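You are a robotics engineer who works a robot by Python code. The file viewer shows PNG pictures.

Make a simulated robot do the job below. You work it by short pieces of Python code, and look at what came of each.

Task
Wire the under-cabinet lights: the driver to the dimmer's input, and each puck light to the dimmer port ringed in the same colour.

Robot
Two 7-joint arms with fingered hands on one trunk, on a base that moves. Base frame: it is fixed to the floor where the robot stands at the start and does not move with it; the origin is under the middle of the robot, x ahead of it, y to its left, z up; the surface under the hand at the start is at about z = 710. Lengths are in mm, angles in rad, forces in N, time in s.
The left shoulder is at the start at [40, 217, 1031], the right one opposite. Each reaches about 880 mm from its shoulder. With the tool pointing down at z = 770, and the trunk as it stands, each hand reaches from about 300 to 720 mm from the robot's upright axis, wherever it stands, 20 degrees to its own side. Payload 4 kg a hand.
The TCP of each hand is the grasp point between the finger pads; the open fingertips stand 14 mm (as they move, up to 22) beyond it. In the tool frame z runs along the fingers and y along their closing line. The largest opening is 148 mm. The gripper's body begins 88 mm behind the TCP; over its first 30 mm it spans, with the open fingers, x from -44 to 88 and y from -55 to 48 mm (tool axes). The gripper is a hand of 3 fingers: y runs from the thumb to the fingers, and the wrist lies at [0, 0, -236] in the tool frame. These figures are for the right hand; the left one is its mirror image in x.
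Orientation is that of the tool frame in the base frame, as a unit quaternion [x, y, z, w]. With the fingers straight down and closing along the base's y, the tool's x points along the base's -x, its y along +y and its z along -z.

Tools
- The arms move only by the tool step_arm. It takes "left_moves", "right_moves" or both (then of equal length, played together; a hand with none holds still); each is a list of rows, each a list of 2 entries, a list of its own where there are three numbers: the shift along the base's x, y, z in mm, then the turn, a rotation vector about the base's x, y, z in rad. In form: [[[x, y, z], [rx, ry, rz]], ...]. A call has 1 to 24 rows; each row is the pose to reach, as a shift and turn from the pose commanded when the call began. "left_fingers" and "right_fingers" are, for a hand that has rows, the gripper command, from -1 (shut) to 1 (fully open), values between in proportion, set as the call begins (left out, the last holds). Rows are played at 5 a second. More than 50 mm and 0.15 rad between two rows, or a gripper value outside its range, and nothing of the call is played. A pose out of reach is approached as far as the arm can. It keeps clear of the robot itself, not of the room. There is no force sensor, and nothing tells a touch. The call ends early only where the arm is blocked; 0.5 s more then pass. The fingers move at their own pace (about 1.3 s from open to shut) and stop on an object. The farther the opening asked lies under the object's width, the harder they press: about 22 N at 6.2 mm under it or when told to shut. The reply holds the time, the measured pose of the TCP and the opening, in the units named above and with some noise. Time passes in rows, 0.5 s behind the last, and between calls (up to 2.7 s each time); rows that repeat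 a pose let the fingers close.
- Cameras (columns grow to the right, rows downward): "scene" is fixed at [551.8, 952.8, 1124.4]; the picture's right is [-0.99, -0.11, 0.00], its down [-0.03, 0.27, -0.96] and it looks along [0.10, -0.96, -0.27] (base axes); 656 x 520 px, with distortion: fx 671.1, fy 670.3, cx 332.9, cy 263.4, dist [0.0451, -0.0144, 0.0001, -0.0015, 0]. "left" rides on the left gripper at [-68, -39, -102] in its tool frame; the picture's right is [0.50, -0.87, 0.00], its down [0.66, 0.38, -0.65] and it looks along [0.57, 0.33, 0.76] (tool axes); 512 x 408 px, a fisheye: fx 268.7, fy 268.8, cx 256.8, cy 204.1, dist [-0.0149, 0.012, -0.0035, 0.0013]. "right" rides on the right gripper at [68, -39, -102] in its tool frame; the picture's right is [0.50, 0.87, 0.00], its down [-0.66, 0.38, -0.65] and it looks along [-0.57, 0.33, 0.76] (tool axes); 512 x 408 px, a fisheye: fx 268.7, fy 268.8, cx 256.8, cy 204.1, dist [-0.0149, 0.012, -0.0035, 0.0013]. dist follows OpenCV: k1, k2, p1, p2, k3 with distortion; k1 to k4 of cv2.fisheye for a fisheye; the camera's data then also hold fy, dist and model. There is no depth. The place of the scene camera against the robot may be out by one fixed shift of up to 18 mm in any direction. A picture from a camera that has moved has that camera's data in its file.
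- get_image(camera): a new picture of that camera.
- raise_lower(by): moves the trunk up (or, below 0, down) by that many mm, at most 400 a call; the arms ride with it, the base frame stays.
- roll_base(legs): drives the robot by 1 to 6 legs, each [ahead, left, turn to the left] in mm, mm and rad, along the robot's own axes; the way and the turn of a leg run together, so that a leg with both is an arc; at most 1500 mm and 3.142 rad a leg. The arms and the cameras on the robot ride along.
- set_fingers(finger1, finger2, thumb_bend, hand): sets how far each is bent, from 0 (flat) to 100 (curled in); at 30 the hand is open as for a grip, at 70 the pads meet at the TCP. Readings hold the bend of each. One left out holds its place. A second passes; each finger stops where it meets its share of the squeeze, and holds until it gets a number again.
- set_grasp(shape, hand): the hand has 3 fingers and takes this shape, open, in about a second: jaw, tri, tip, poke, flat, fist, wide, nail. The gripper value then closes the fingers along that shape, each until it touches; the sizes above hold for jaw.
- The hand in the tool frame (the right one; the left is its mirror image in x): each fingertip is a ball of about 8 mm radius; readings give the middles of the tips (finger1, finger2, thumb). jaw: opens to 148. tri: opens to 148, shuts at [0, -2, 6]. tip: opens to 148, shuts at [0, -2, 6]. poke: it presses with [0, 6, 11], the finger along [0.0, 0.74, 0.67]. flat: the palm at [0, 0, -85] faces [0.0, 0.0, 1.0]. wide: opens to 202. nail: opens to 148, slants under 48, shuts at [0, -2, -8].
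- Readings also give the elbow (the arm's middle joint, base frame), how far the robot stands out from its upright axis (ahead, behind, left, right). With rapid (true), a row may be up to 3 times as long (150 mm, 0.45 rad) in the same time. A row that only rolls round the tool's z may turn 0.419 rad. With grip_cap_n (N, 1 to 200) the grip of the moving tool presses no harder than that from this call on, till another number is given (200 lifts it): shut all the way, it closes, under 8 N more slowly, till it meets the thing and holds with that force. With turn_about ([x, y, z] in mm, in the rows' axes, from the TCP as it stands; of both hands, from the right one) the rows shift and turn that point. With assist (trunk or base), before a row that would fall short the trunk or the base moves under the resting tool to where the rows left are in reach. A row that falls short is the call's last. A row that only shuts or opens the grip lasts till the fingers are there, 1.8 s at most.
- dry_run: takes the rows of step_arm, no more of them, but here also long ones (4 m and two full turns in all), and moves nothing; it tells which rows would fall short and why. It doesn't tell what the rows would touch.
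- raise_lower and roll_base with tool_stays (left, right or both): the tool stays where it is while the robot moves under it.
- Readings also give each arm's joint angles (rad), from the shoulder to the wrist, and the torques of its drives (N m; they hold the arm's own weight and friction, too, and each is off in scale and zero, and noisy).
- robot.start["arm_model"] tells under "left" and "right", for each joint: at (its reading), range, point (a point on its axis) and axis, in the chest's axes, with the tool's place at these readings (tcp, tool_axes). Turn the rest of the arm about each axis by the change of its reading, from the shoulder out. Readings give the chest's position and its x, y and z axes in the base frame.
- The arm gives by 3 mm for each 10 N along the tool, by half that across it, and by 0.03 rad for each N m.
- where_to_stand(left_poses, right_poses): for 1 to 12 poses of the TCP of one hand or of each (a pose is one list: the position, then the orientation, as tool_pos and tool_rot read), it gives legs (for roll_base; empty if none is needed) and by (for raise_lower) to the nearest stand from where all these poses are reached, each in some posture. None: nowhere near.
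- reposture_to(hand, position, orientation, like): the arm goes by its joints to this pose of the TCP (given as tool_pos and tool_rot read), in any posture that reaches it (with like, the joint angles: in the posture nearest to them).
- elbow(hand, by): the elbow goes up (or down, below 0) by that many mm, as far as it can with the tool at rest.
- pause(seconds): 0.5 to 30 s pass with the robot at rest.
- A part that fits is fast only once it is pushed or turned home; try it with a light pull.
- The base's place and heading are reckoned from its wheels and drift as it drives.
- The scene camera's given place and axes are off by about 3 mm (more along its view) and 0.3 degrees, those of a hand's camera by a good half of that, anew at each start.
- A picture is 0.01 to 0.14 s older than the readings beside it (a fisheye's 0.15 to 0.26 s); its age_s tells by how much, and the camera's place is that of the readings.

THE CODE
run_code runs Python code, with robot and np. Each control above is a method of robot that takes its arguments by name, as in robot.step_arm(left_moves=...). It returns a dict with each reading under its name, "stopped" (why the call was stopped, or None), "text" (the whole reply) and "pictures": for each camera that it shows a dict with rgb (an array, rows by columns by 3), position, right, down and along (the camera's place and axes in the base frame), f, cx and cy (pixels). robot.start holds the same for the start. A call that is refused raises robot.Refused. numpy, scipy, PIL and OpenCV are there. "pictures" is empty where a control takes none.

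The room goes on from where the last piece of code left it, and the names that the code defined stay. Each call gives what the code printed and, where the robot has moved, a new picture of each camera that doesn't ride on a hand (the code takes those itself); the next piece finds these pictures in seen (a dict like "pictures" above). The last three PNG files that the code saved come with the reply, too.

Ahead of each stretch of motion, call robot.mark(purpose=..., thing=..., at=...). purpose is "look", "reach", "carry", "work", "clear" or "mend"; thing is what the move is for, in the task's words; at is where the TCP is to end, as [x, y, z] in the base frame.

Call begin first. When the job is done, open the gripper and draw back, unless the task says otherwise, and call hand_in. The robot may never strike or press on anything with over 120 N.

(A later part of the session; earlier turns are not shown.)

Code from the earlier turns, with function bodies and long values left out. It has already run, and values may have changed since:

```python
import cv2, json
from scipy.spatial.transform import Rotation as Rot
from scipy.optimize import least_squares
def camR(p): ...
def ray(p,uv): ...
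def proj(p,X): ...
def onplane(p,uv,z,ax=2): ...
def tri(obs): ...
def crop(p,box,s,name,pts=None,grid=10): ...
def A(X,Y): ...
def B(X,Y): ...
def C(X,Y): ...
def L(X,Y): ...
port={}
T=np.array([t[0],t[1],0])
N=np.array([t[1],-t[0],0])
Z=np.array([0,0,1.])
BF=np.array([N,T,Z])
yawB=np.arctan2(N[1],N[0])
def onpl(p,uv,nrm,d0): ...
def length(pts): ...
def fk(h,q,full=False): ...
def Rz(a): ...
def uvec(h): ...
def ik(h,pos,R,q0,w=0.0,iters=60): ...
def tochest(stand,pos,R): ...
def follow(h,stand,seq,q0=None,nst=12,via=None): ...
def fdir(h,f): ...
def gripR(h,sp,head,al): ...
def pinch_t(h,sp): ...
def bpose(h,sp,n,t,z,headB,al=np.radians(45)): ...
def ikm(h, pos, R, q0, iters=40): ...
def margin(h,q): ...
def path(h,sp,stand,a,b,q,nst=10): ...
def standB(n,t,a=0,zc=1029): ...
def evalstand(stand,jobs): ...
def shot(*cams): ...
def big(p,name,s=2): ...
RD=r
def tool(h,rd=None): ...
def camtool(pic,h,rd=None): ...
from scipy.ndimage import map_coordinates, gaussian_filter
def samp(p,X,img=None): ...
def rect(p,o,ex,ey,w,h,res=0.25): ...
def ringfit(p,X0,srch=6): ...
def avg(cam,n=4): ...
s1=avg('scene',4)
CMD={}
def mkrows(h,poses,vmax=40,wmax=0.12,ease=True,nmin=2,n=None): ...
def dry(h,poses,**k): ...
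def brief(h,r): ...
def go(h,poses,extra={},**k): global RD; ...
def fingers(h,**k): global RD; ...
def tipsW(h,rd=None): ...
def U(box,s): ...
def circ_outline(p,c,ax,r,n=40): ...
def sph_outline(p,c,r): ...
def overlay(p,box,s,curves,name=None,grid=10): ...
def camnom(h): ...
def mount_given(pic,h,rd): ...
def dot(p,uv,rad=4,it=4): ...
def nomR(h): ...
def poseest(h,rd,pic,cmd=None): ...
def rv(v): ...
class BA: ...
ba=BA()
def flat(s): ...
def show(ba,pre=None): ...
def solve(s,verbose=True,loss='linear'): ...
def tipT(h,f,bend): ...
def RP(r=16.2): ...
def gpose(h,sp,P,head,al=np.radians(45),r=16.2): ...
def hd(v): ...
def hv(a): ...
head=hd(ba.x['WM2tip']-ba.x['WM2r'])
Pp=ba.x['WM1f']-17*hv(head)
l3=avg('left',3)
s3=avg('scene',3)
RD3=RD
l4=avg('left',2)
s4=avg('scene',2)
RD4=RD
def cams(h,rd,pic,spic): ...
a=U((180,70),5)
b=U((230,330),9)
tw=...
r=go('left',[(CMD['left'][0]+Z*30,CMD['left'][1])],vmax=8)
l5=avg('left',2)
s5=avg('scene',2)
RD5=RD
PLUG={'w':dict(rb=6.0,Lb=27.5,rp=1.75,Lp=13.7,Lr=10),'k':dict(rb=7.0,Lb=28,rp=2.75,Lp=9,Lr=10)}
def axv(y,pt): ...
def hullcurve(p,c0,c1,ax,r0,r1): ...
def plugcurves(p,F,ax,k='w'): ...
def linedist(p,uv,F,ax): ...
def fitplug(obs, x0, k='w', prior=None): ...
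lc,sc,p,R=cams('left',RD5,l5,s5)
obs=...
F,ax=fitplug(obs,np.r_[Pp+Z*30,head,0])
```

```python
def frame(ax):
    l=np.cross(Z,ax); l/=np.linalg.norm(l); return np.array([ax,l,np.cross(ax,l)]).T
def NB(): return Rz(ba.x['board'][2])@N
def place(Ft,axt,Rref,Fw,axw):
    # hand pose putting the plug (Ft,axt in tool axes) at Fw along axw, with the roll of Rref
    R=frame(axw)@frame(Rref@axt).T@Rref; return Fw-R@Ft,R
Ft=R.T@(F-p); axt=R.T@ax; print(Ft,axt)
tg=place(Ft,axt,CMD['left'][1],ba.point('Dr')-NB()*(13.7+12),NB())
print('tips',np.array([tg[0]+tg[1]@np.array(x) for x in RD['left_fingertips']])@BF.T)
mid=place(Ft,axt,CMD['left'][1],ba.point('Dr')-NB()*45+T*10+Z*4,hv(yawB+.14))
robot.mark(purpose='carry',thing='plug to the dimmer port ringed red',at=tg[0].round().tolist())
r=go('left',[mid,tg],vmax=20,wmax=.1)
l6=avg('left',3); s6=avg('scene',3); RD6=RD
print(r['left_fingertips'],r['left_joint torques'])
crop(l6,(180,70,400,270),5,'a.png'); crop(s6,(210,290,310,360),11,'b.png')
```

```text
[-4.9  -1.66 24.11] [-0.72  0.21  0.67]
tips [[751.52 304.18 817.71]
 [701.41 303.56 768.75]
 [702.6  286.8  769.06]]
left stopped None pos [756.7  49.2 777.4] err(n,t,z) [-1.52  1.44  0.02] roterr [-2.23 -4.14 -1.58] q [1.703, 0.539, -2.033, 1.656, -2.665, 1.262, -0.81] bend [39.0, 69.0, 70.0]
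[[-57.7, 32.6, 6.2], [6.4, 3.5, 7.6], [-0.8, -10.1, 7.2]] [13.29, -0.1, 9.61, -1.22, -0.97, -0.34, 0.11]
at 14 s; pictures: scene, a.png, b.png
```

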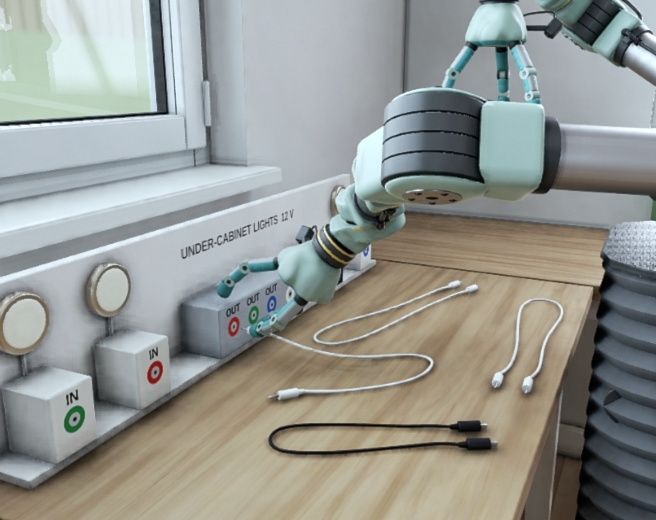

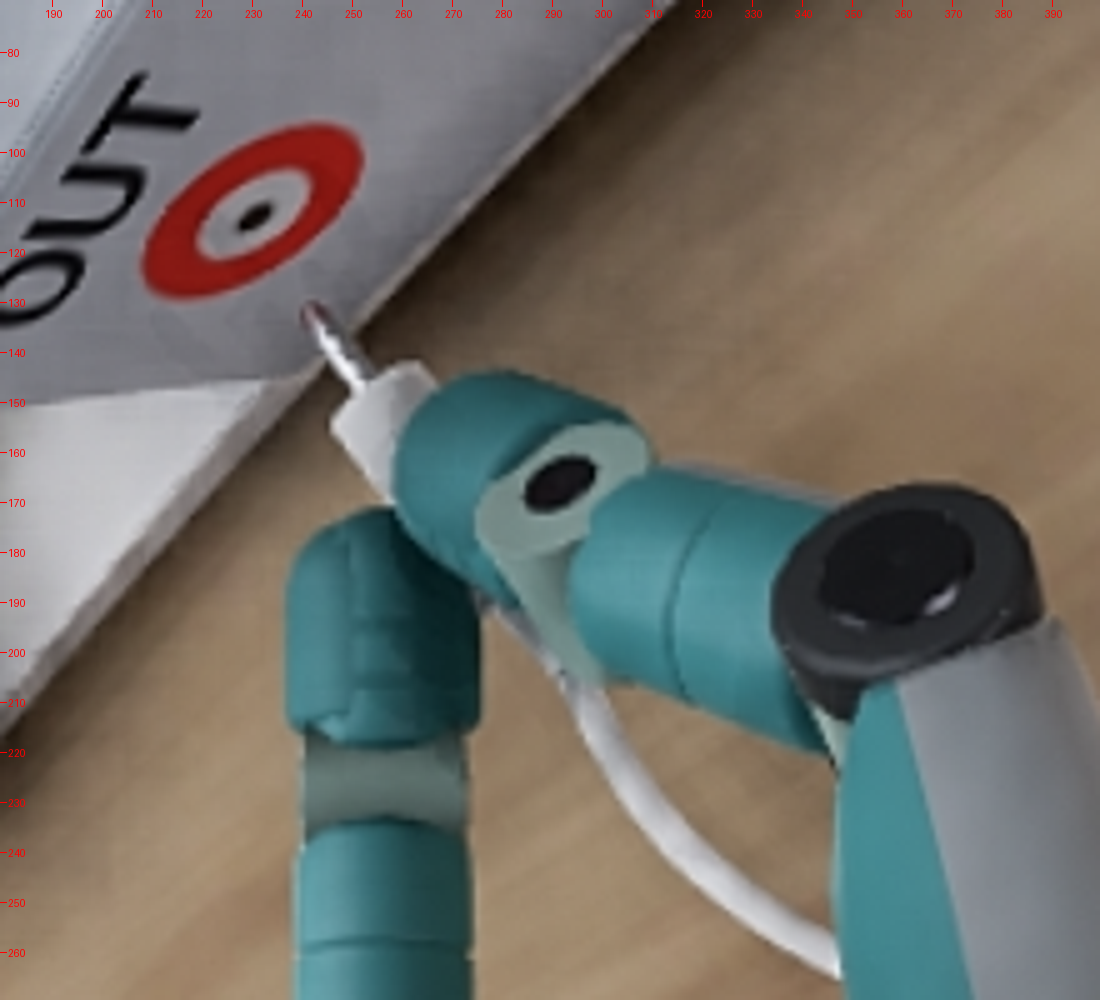

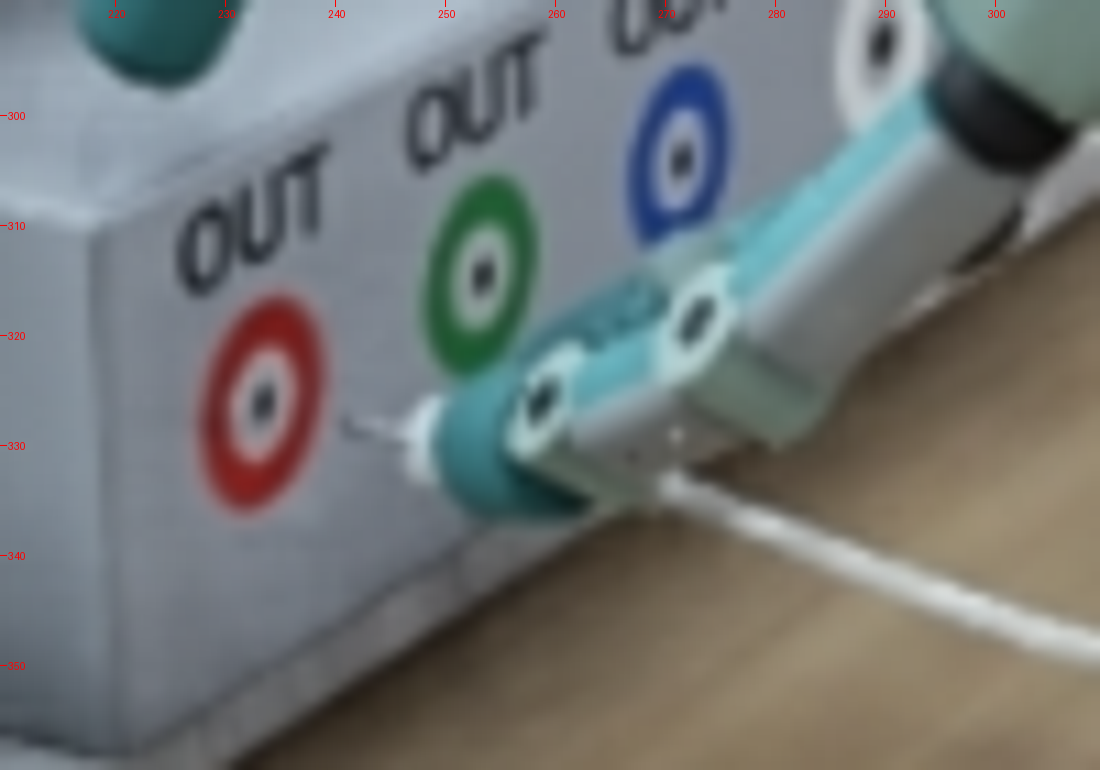

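```python
def anchor(p,uv,X):
    d=ray(p,uv); v=X-p['position']; q=dict(p); q['position']=p['position']+(v-d*(v@d)); return q
SU={k:ringfit(ba.cam('scene',s1),ba.point(k),3)[0] for k in port}
def portcams(h,rd,lp,sp_,k,uv=None):
    lc,sc,p,R=cams(h,rd,lp,sp_); X=ba.point(k)
    if uv is None: uv,c,fv=ringfit(lc,X,4.5); print('ring',uv,c,fv)
    lc2=anchor(lc,uv,X); sc2=anchor(sc,SU[k],X); sh=lc2['position']-lc['position']; print('cam shift',BF@sh)
    return lc2,sc2,p+sh,R,X
lc,sc,p,R,X=portcams('left',RD6,l6,s6,'Dr')
b=U((210,290),11)
obs=[(lc,'tip',a(309,303),.5),(lc,'f',a(375.5,394),.5),(lc,'e',a(562,676),1.5),(sc,'axis',b(350,428),.4),(sc,'f',b(423,440),.3),(sc,'axis',b(670,482),1.)]
F,ax=fitplug(obs,np.r_[X-NB()*25,yawB,0])
print('tip-port',BF@(F+ax*13.7-X)); print('in tool',R.T@(F-p),R.T@ax)
overlay(sc,(222,310,282,345),18,plugcurves(sc,F,ax)+[proj(sc,[X,X-NB()*60])],'a.png')
overlay(lc,(200,90,310,220),8,plugcurves(lc,F,ax)+[proj(lc,[X-NB()*s_ for s_ in range(0,70,5)]),circ_outline(lc,X,NB(),15),circ_outline(lc,X,NB(),2.2)],'b.png')
```

```text
ring [230.5  112.73] [ 1.82 -0.72] 0.07056156642701304
cam shift [ 0.66 -1.19 -0.31]
F [718.04 296.26 761.37] yawB 0.7 pitch -1.1 sd [0.24 0.22 0.3 ] [1.16 1.42] res [ 0.2 -0.4 -0.7  0.1  0.7  0.4 -0.2  0.3  0.2  0.2]
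tip-port [-12.47   1.2   -0.8 ]
in tool [-4.5  -1.31 25.27] [-0.7   0.21  0.68]
at 14 s; pictures: a.png, b.png
```

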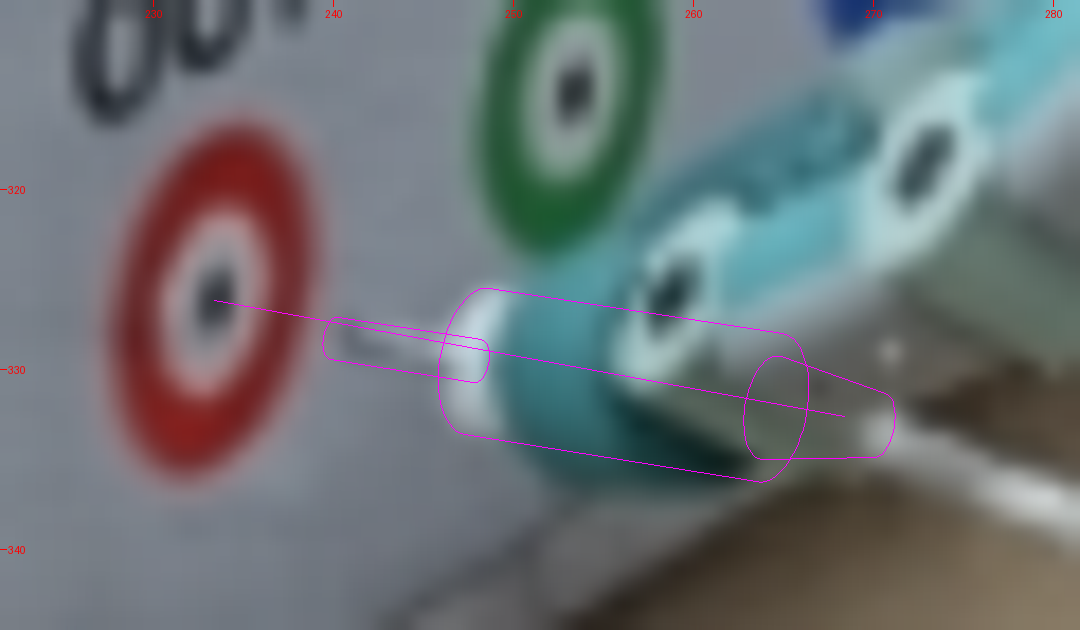

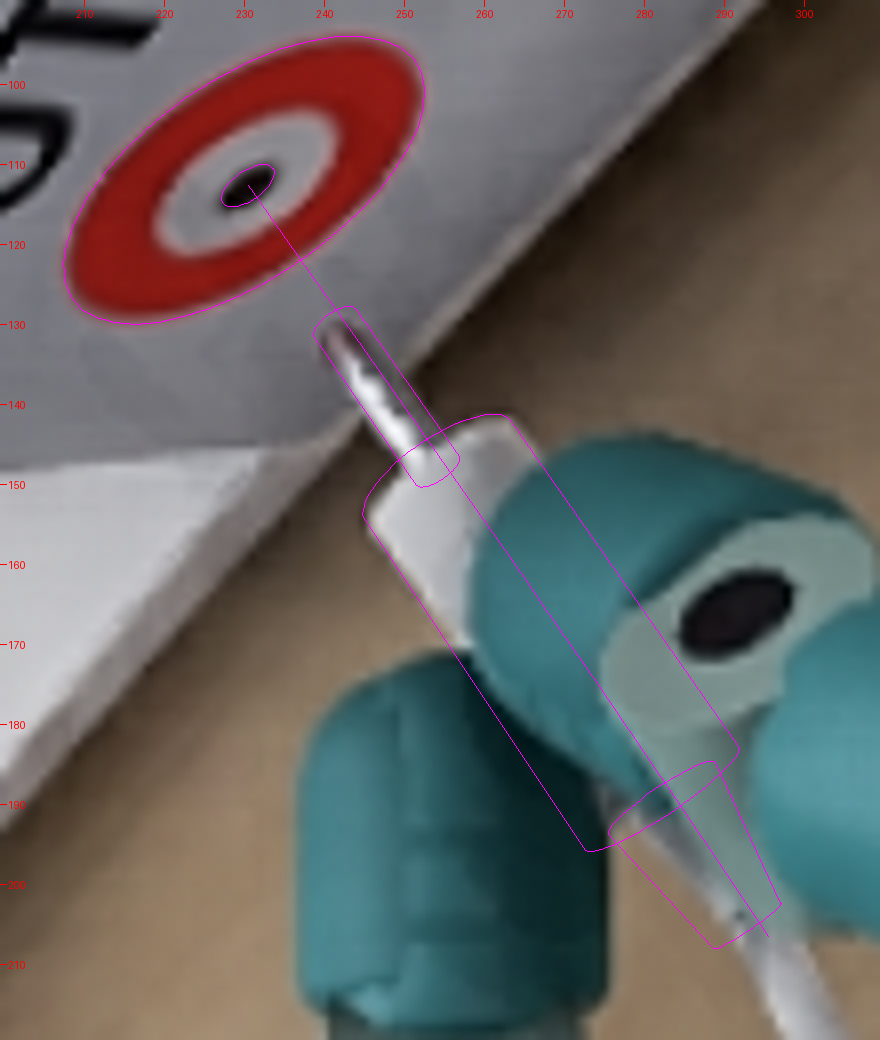

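```python
def rel(h,dn=0,dt=0,dz=0,base=None):
    p,R=base or CMD[h]; nb=NB(); return (p+nb*dn+np.cross(Z,nb)*dt+Z*dz,R)
tg=rel('left',11.5,-1.1,.7)
robot.mark(purpose='work',thing='plug into the dimmer port ringed red',at=rel('left',27,-1.1,.7)[0].round().tolist())
r=go('left',[rel('left',5,-1.1,.7),tg],vmax=5)
l7=avg('left',3); s7=avg('scene',3); RD7=RD
print(r['left_joint torques'])
lc,sc,p,R,X=portcams('left',RD7,l7,s7,'Dr')
Ft=np.array([-4.7,-1.5,24.7]); 
F=p+R@Ft; ax=R@axt; print(BF@(F+ax*13.7-X))
overlay(sc,(222,310,282,345),18,[proj(sc,[X,X-NB()*60])],'a.png')
overlay(lc,(215,105,285,175),14,[proj(lc,[X-NB()*s_ for s_ in range(0,70,5)]),circ_outline(lc,X,NB(),15),circ_outline(lc,X,NB(),2.2)],'b.png')
```

```text
left stopped None pos [767.2  43.3 776.9] err(n,t,z) [-1.17  0.42 -1.18] roterr [-4.71 -0.78 -0.26] q [1.695, 0.52, -2.025, 1.6, -2.637, 1.237, -0.836] bend [39.0, 69.0, 70.0]
[13.81, -0.66, 10.15, -1.75, -0.81, -0.43, 0.0]
ring [239.15 128.5 ] [0.03 0.02] 0.2887491234356752
cam shift [-0.   -0.03 -0.02]
[-1.47 -0.58 -0.13]
at 15 s; pictures: scene, a.png, b.png
```

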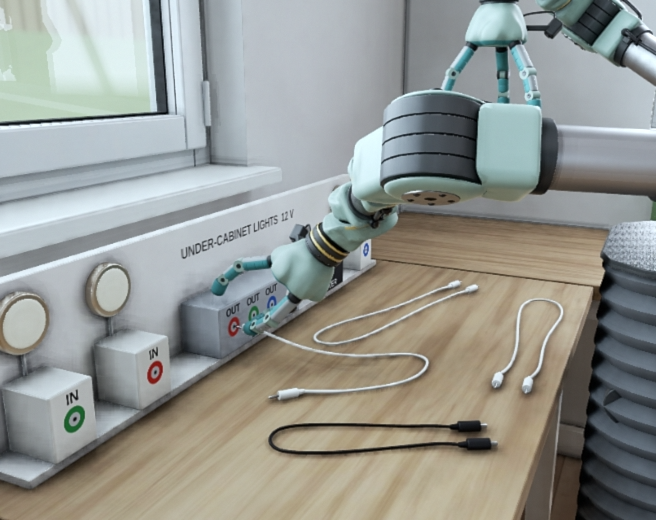

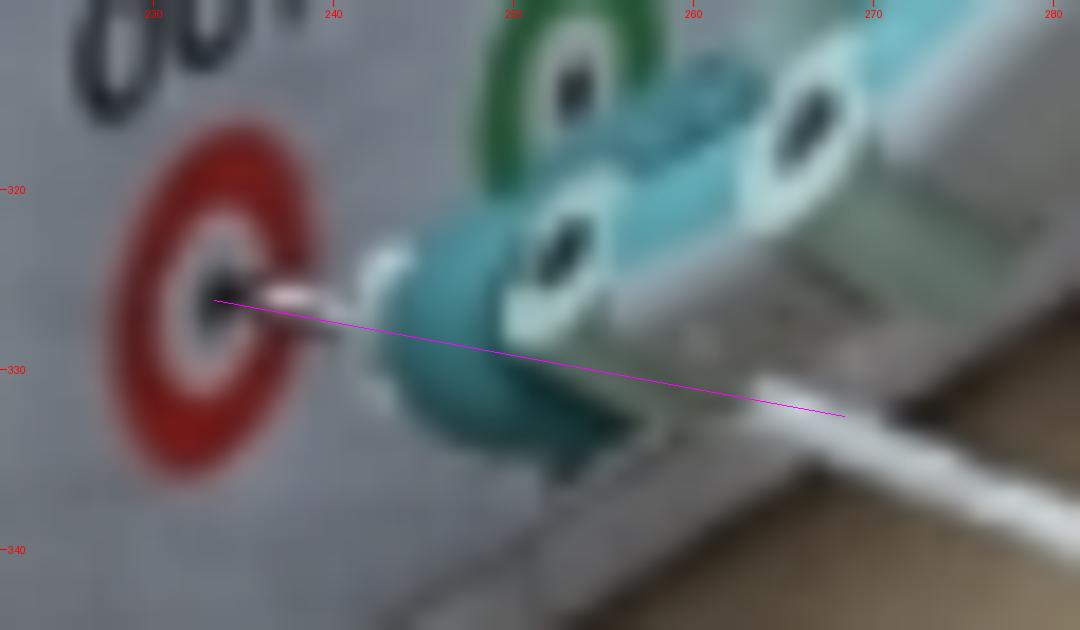

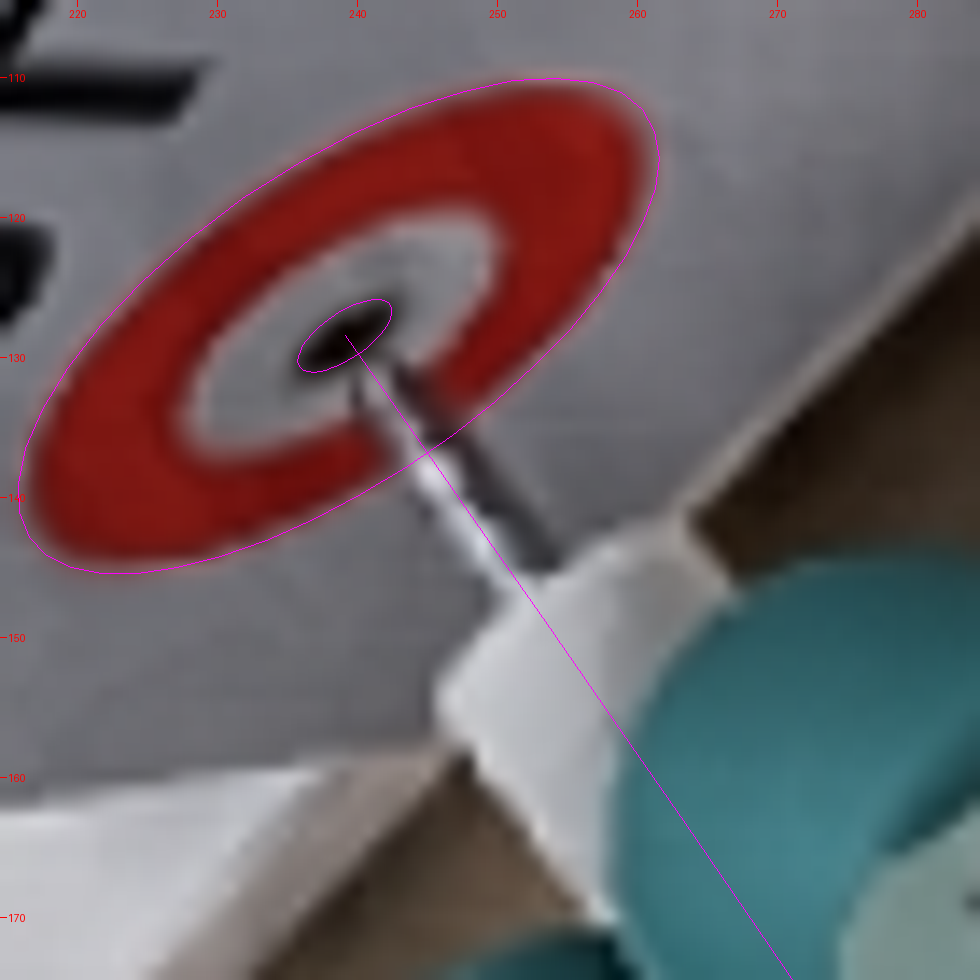

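```python
r=go('left',[rel('left',7,.3,-.1)],vmax=3.5)
l8=avg('left',2); s8=avg('scene',2); RD8=RD
print(r['left_joint torques'],r['left_fingertips'])
crop(l8,(215,110,305,190),11,'a.png'); crop(s8,(222,310,282,345),18,'b.png')
```

```text
left stopped None pos [773.7  41.6 778.2] err(n,t,z) [-1.47  0.64  0.22] roterr [-4.71 -0.78 -0.26] q [1.689, 0.511, -2.018, 1.566, -2.618, 1.222, -0.857] bend [39.0, 69.0, 70.0]
[14.01, -1.06, 9.77, -2.24, -1.33, -0.45, 0.05] [[-57.7, 32.6, 6.2], [6.7, 3.3, 8.1], [-0.3, -11.3, 7.5]]
at 16 s; pictures: scene, a.png, b.png
```

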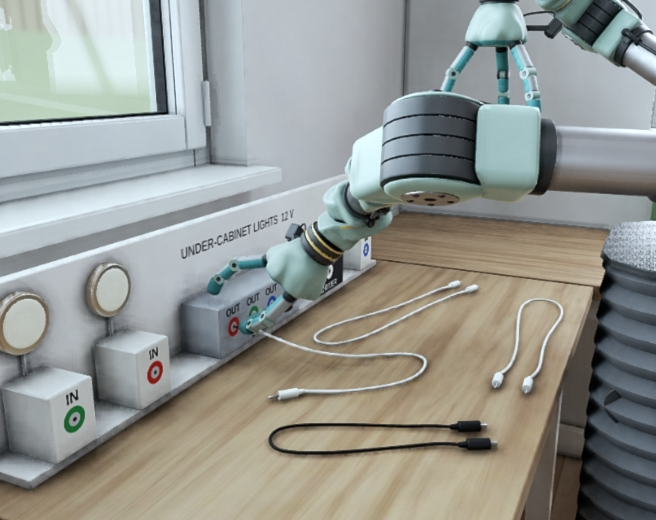

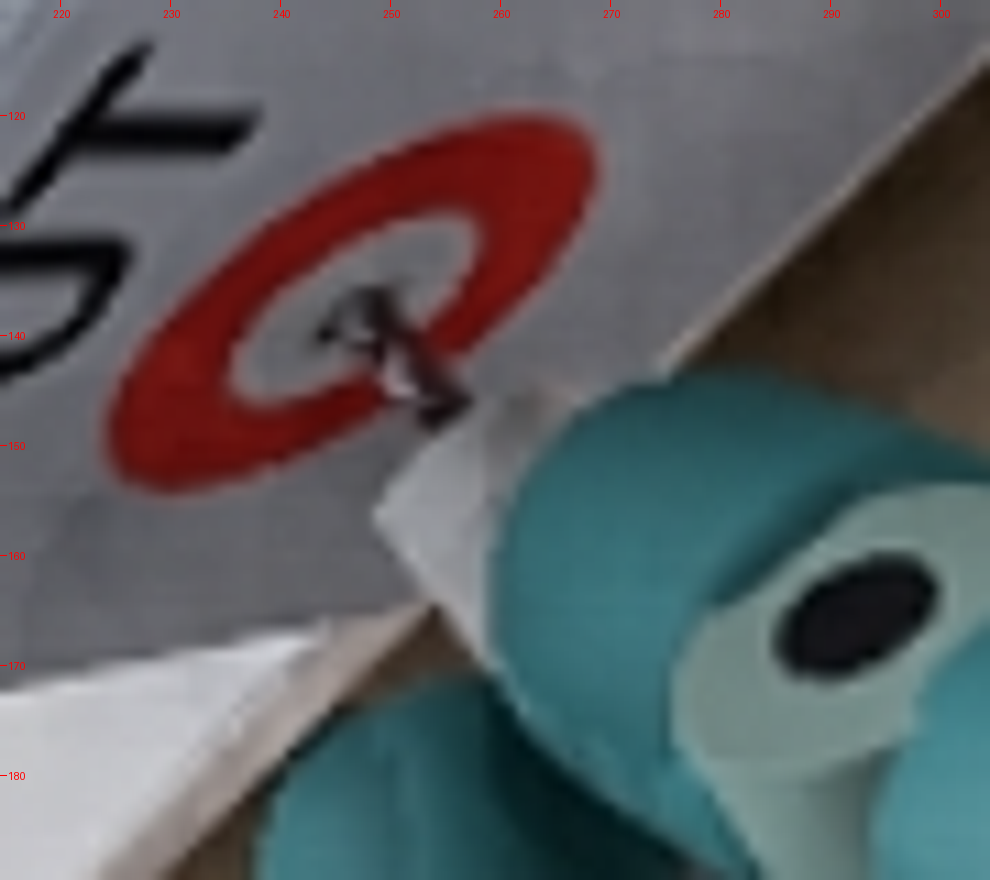

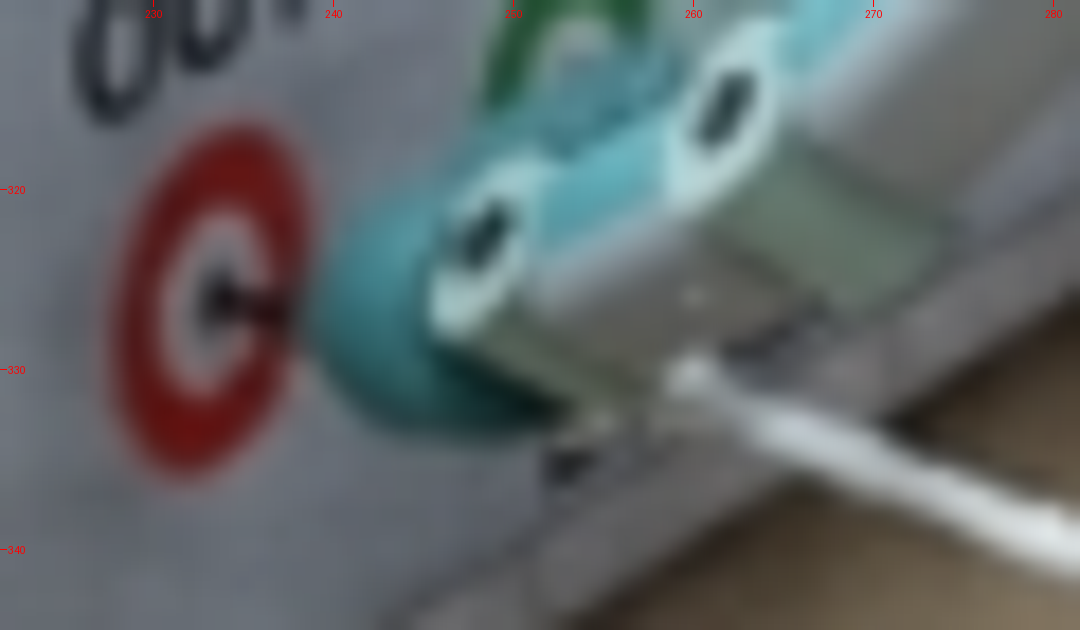

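```python
r=go('left',[rel('left',6,0,0)],vmax=6,nmin=1,ease=False)
l9=avg('left',2); s9=avg('scene',2); RD9=RD
print(r['left_joint torques'],r['left_fingertips'])
crop(l9,(215,110,305,190),11,'a.png'); crop(s9,(222,310,282,345),18,'b.png')
```

```text
left stopped None pos [779.4  37.7 779.3] err(n,t,z) [-0.8  -1.17  1.32] roterr [-5.7  -0.52  2.12] q [1.684, 0.501, -2.012, 1.534, -2.606, 1.21, -0.869] bend [39.0, 69.0, 70.0]
[13.49, -0.84, 9.29, -1.18, -1.02, -0.57, 0.02] [[-57.7, 32.6, 6.2], [6.5, 4.0, 8.2], [-0.3, -11.3, 7.5]]
at 17 s; pictures: scene, a.png, b.png
```

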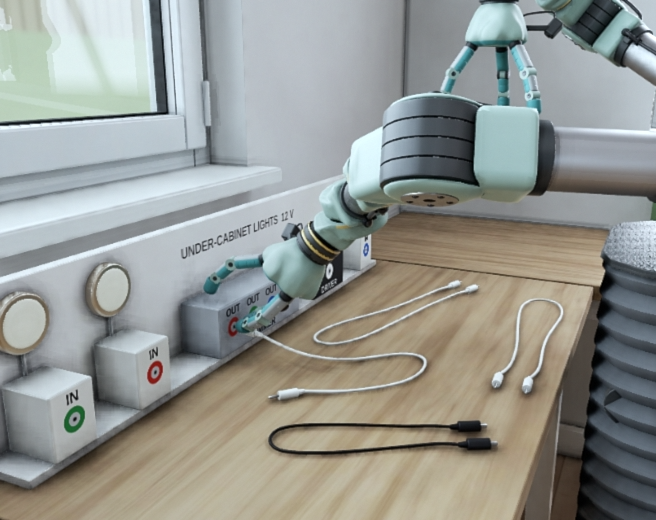

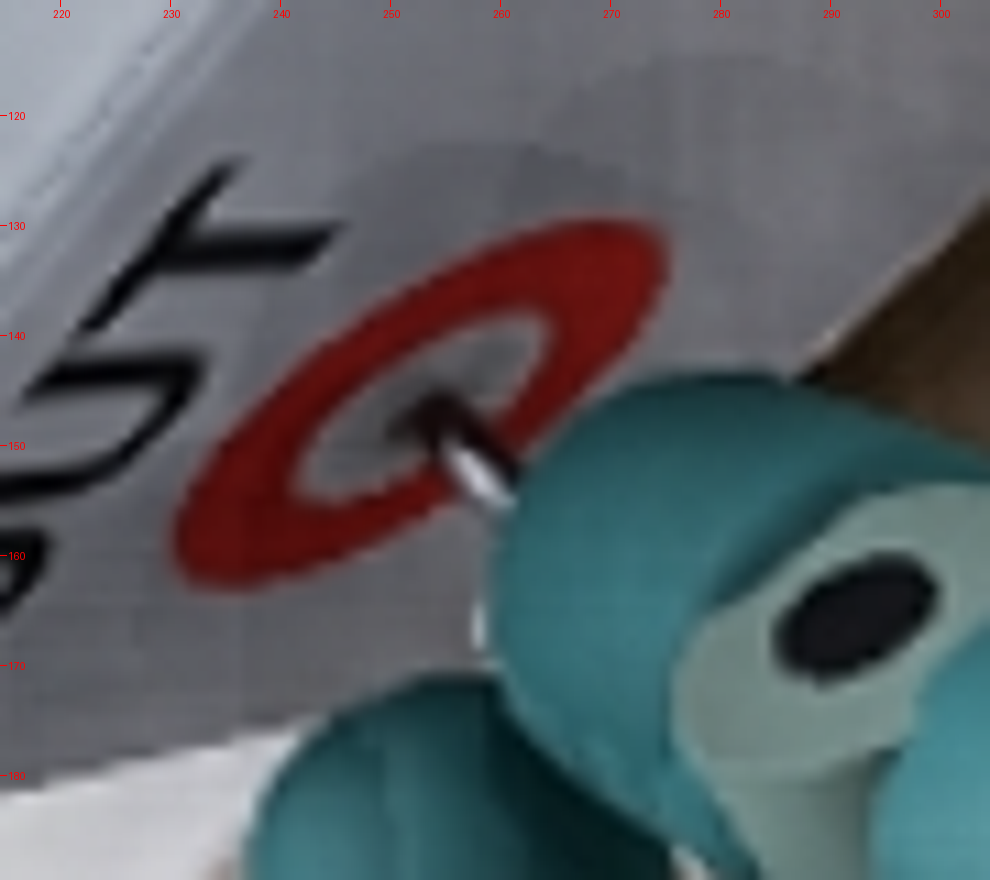

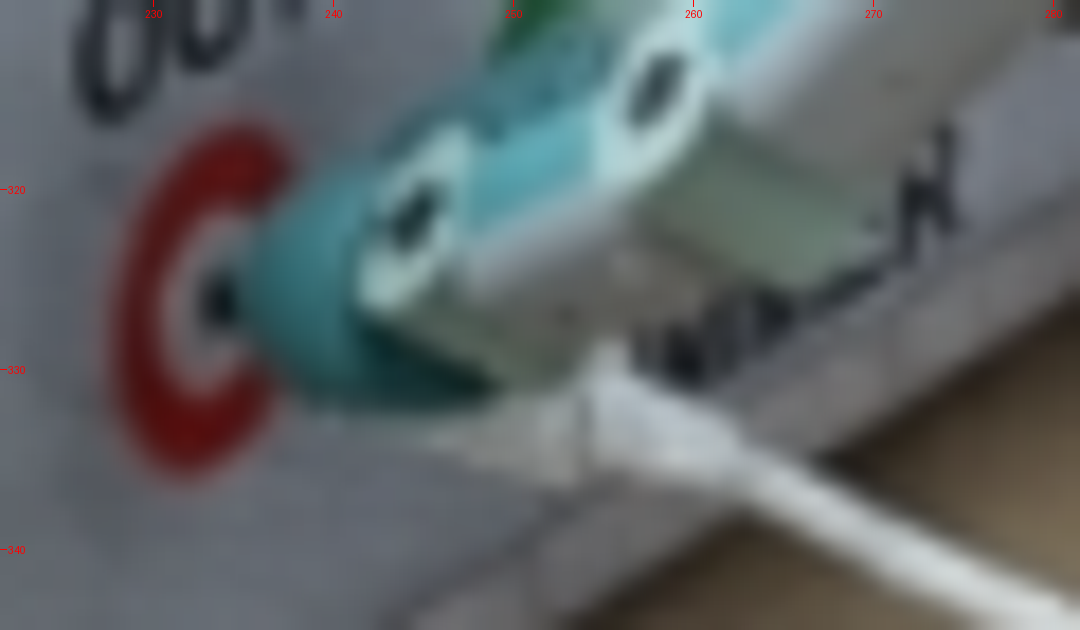

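```python
def ringmap(rgb,col):
    f=rgb.astype(float); R_,G_,B_=f[...,0],f[...,1],f[...,2]; s=f.sum(2)+20
    return {'r':(R_-G_)/s,'g':(G_-B_)/s+(G_-R_)/s*.3,'b':(B_-G_)/s,'w':s/765}[col]
def ringedges(p,X,col,Ro=14.8,Ri=7.9,it=3,fit3=False,usein=True):
    lum=p['rgb'].astype(float); cm=ringmap(p['rgb'],col); nb=NB(); tb=np.cross(Z,nb); X=X.copy()
    teal=((lum[...,1]-lum[...,0])>14)&((lum[...,2]-lum[...,0])>14)&(np.abs(lum[...,2]-lum[...,1])<.25*lum[...,1])
    teal=cv2.dilate(teal.astype(np.uint8),np.ones((5,5)))
    for k in range(it):
        pts=[]; w=3.0 if k==0 else 2.2
        for Rr_,sgn in ([(Ro,-1),(Ri,1)] if usein else [(Ro,-1)]):
            for an in np.linspace(0,2*np.pi,72,endpoint=False):
                e=tb*np.cos(an)+Z*np.sin(an); rr=np.linspace(Rr_-w,Rr_+w,41); uv=proj(p,X+rr[:,None]*e)
                if teal[np.clip(uv[:,1].round().astype(int),0,teal.shape[0]-1),np.clip(uv[:,0].round().astype(int),0,teal.shape[1]-1)].any(): continue
                c=np.stack([map_coordinates(lum[...,j],[uv[:,1],uv[:,0]],order=1) for j in range(3)],1)
                v=map_coordinates(cm,[uv[:,1],uv[:,0]],order=1)
                if (v[-4:].mean()-v[:4].mean())*sgn<(0.04 if col!='w' else .05): continue
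                d=c[-4:].mean(0)-c[:4].mean(0); u=(c-c[:4].mean(0))@d/(d@d)
                if u.min()<-.25 or u.max()>1.25: continue
                i=np.argmax(u>.5); 
                if i==0: continue
                r_=rr[i-1]+(rr[i]-rr[i-1])*(.5-u[i-1])/(u[i]-u[i-1]); pts.append((proj(p,X+r_*e),0 if sgn<0 else 1))
        UV=np.array([q[0] for q in pts]); idx=np.array([q[1] for q in pts]); D=ray(p,UV); o=p['position']
        def f(x):
            Y=o+D*(((X-o)@nb)/(D@nb))[:,None]-X
            return np.hypot(Y@tb-x[0],Y[:,2]-x[1])-np.where(idx==0,x[2],x[3])
        s_=least_squares(lambda x:np.r_[f(x),(x[2]-Ro)*.2,(x[3]-Ri)*.2],[0,0,Ro,Ri],loss='cauchy',f_scale=.25); X=X+tb*s_.x[0]+Z*s_.x[1]
    return proj(p,X),s_.x[2:],len(pts),np.std(f(s_.x))
Rfix=None
for nm,rd,lp in [(6,RD6,l6),(7,RD7,l7),(8,RD8,l8),(9,RD9,l9)]:
    p,R=poseest('left',rd,lp); R=CMD['left'][1]; lc=ba.handcam('left',p,R,lp)
    uv,rr,n_,sd=ringedges(lc,ba.point('Dr'),'r')
    # hand position if it keeps the commanded height
    d=ray(lc,uv); cz=(CMD['left'][0]+R@(camnom('left')+ba.x['Cleft'][:3]))[2]-(.6 if nm==6 else 0)
    print(nm,uv,rr,n_,round(sd,2),'port-cam',BF@(d*(ba.point('Dr')[2]-cz)/d[2]))
    q=np.array(rd['left_joint angles']); pp,_,pts,axs=fk('left',q,True); 
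print('tau per 10N back',np.cross(axs,pp-pts)@np.array([10,0,0])/1000,'per 10N up',np.cross(axs,pp-pts)@np.array([0,0,-10])/1000)
r9=avg('right',3)
crop(l9,(200,110,380,290),6,'a.png'); crop(r9,(280,200,360,280),12,'b.png'); crop(s9,(215,300,295,360),14,'c.png')
```

```text
6 [230.44 112.58] [14.71  7.6 ] 144 0.09 port-cam [  75.07   72.32 -116.94]
7 [239.   128.47] [14.48  7.45] 141 0.16 port-cam [  64.23   74.16 -117.54]
8 [246.81 137.71] [14.73  7.6 ] 139 0.18 port-cam [  56.66   73.44 -117.54]
9 [252.98 146.77] [14.78  7.66] 132 0.22 port-cam [  50.18   73.52 -117.54]
tau per 10N back [ 2.44  0.18  1.15 -2.58 -1.44 -0.85 -0.  ] per 10N up [-6.59 -0.02 -3.32  1.06  1.38  0.47 -0.  ]
at 17 s; pictures: a.png, b.png, c.png
```

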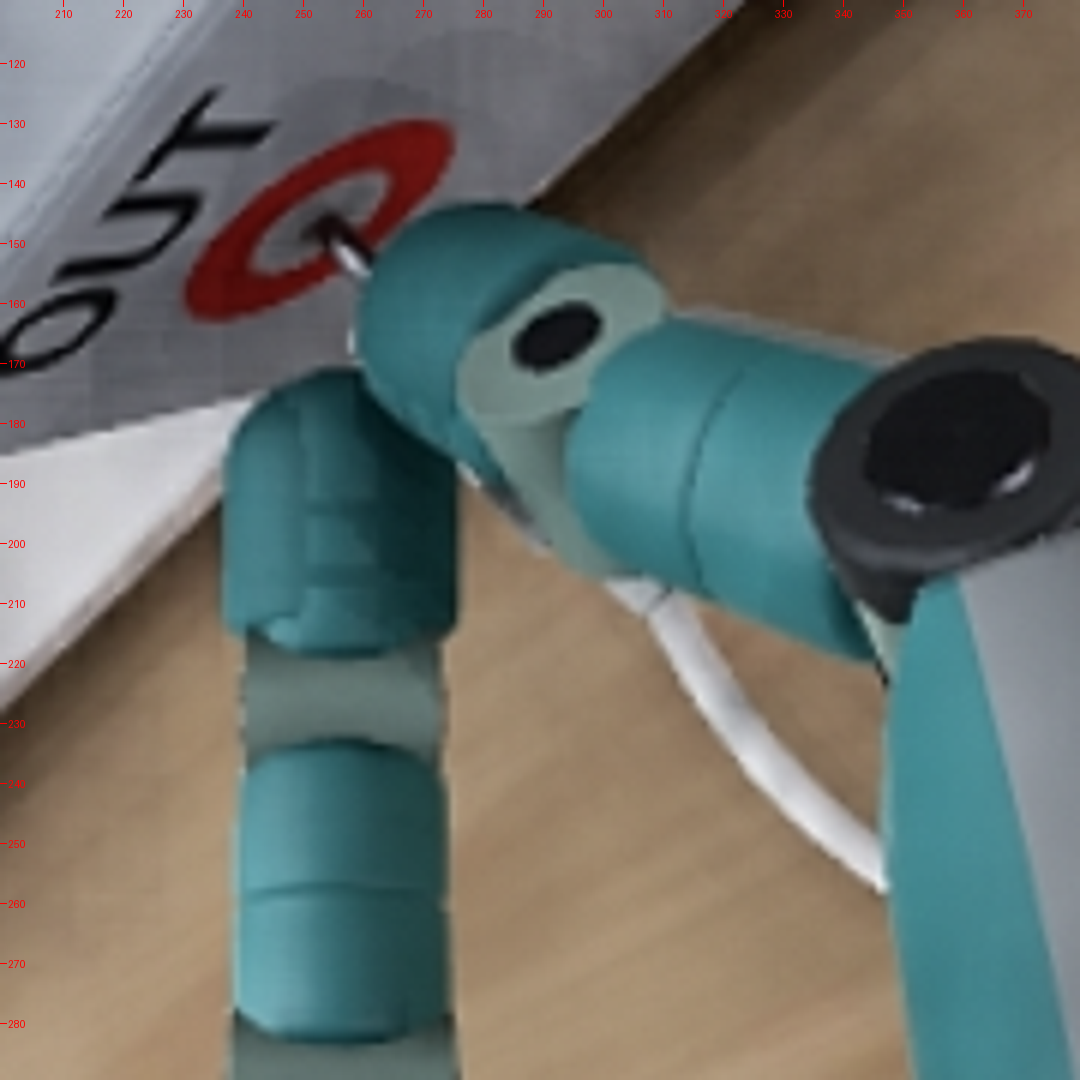

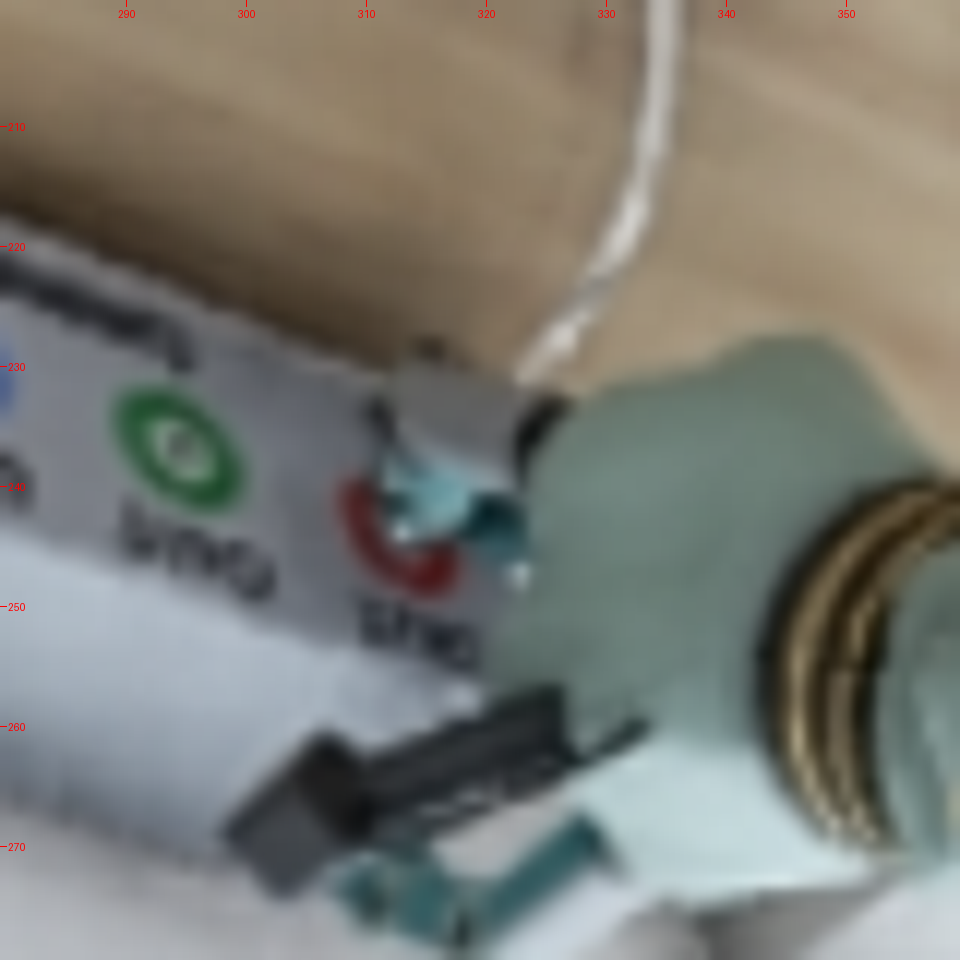

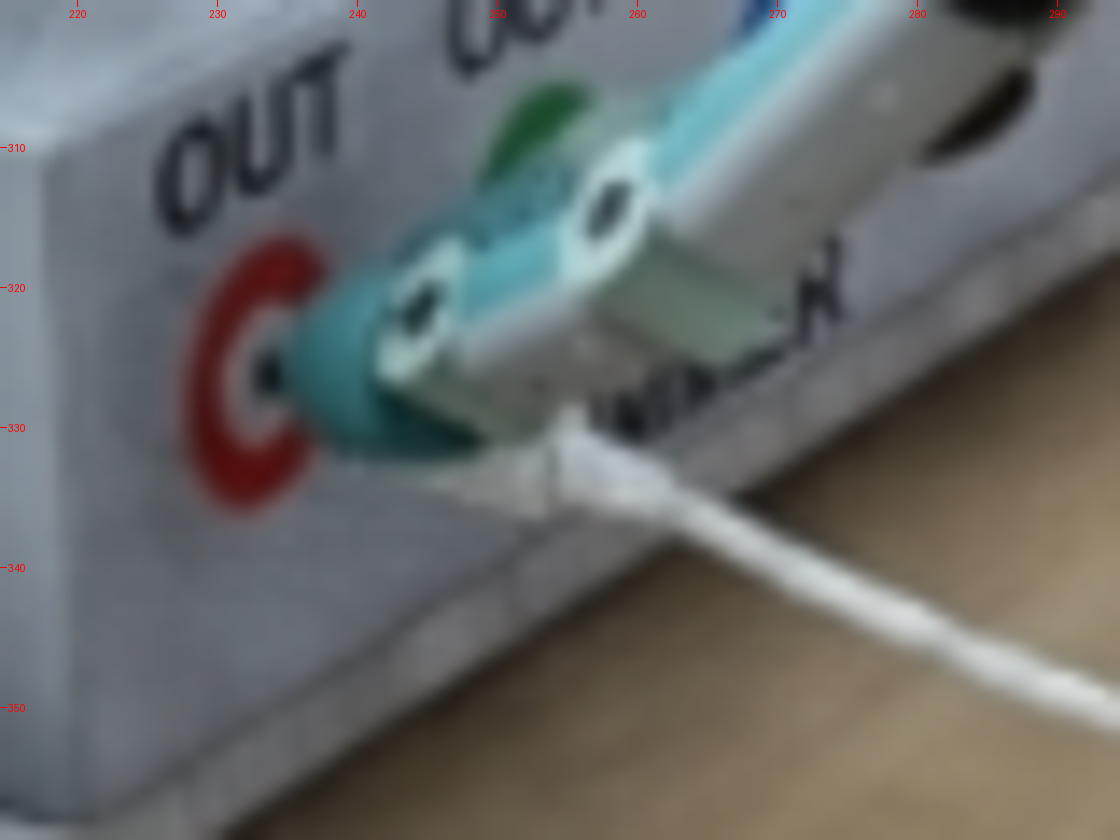

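```python
def portcams(h,rd,lp,sp_,k,col=None,useCMD=True):
    p,R=poseest(h,rd,lp)
    if useCMD: R=Rot.from_matrix(np.array([R,R,CMD[h][1]])).mean().as_matrix(); p=(2*p+CMD[h][0])/3
    lc=ba.handcam(h,p,R,lp); sc=ba.cam('scene',sp_); X=ba.point(k)
    col=col or {'Pg':'g','Dg':'g','Pr':'r','Dr':'r','Pb':'b','Db':'b'}.get(k,'w')
    uv,rr,n_,sd=ringedges(lc,X,col,usein=col!='w'); print('ring',uv,rr,n_,round(sd,2))
    lc2=anchor(lc,uv,X); sc2=anchor(sc,SU[k],X); sh=lc2['position']-lc['position']; print('cam shift',BF@sh)
    return lc2,sc2,p+sh,R,X
lc,sc,p,R,X=portcams('left',RD9,l9,s9,'Dr')
a=U((200,110),6); b=U((215,300),14)
obs=[(lc,'e',a(660,597),1.),(lc,'axis',a(328,225),.5),(lc,'axis',a(362,265),.7),(sc,'e',b(670,496),.5),(sc,'r',b(555,466),.6),(sc,'axis',SU['Dr'],.4),(sc,'side',b(520,512),.4)]
F,ax=fitplug(obs,np.r_[X-NB()*10,yawB,0.2])
print('F-port',BF@(F-X),'tip',BF@(F+13.7*ax-X))
tw=[p+R@np.array(x) for x in RD9['left_fingertips']]
for x in tw[1:]: print('tip rel',frame(ax).T@(x-F))
overlay(sc,(222,310,282,345),18,plugcurves(sc,F,ax)+[sph_outline(sc,x,8) for x in tw],'a.png')
overlay(lc,(220,120,330,230),9,plugcurves(lc,F,ax)+[sph_outline(lc,x,8) for x in tw],'b.png')
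```

```text
ring [252.99 146.77] [14.66  7.59] 132 0.23
cam shift [ 0.21 -0.25 -0.06]
F [735.78 294.34 760.51] yawB 4.1 pitch 8.4 sd [0.41 0.29 0.41] [0.84 0.99] res [ 0.9  0.4 -0.3  0.4 -2.5 -0.5  1.5  0.1 -0.  -0.1]
F-port [-8.43 -0.88 -1.42] tip [5.09 0.1  0.58]
tip rel [-9.02  8.21 11.14]
tip rel [-9.03 -8.53 10.38]
at 17 s; pictures: a.png, b.png
```

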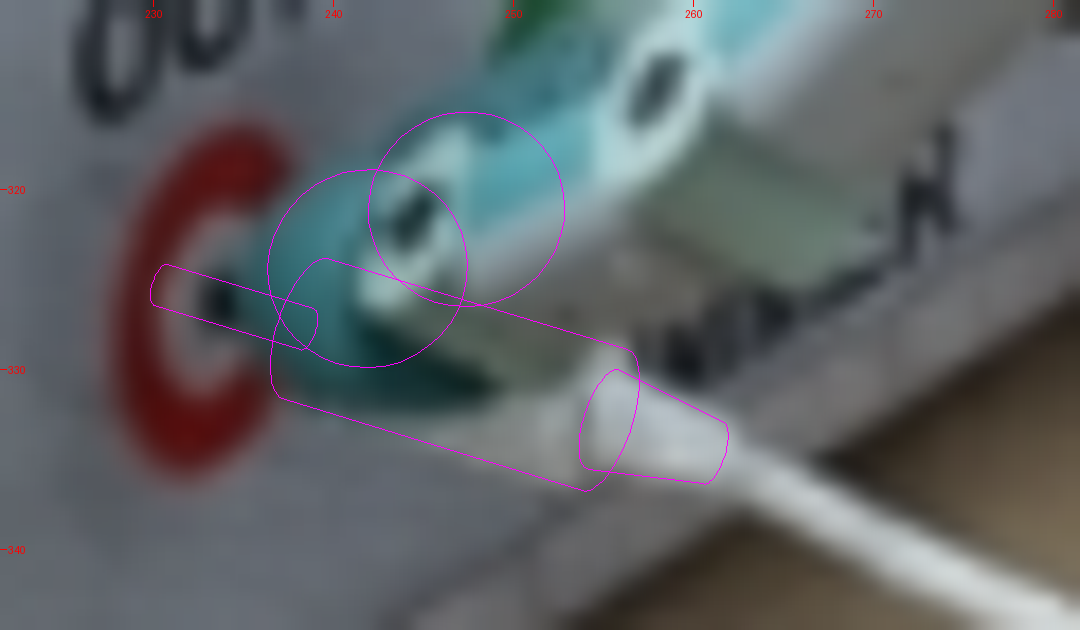

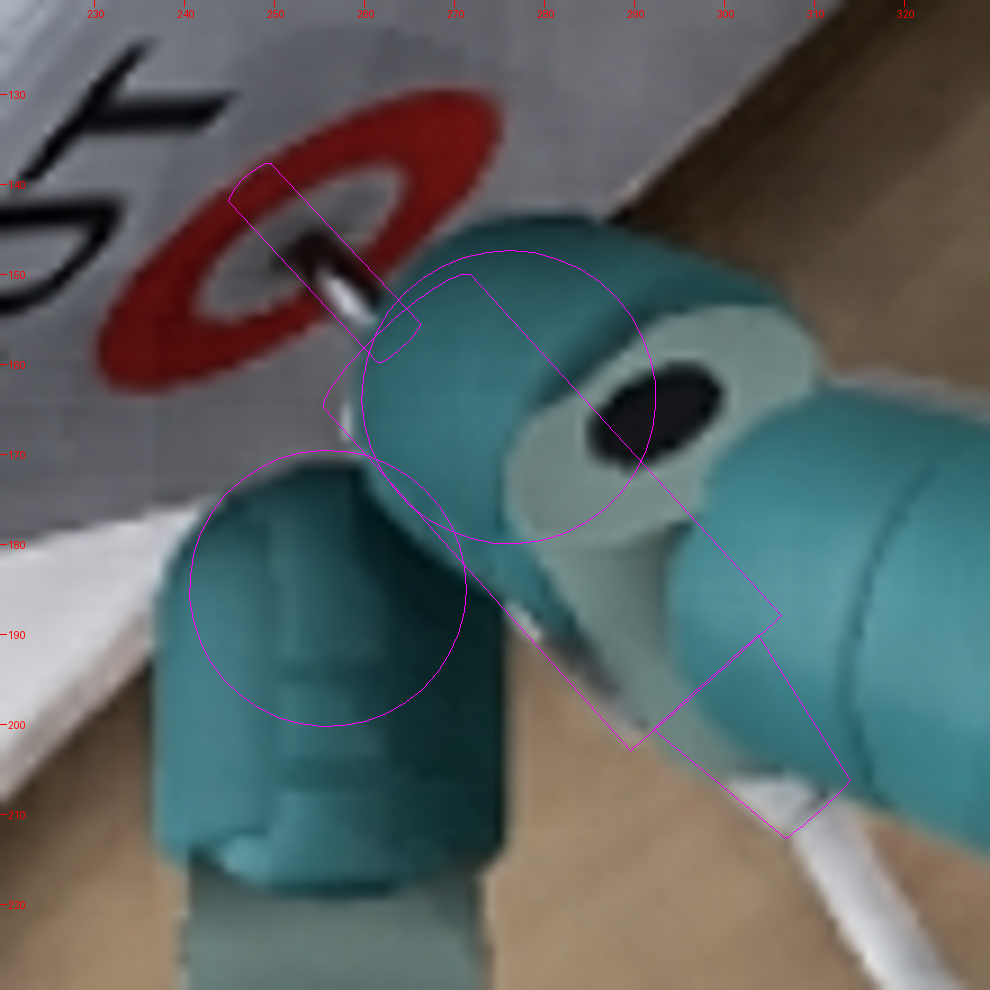

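```python
Rh=CMD['left'][1]; off=CMD['left'][0]-p
Pc=F-ax*21-Z*.5
tg=(Pc-Rh@(-8.1*fdir('left','finger1')+6*Z)+off,Rh); print(BF@(tg[0]-CMD['left'][0]))
robot.mark(purpose='mend',thing='plug in the dimmer port ringed red',at=tg[0].round().tolist())
fingers('left',finger2=62,thumb_bend=62)
l10=avg('left',1); s10=avg('scene',2); RD10=RD
crop(l10,(200,110,380,290),6,'a.png'); crop(s10,(215,300,295,360),14,'c.png')
```

```text
[ -6.14  -1.49 -11.83]
[39.0, 62.0, 62.0] [[-57.7, 32.6, 6.2], [19.9, 10.9, 6.4], [-0.2, -23.4, 5.9]] None
at 18 s; pictures: scene, a.png, c.png
```

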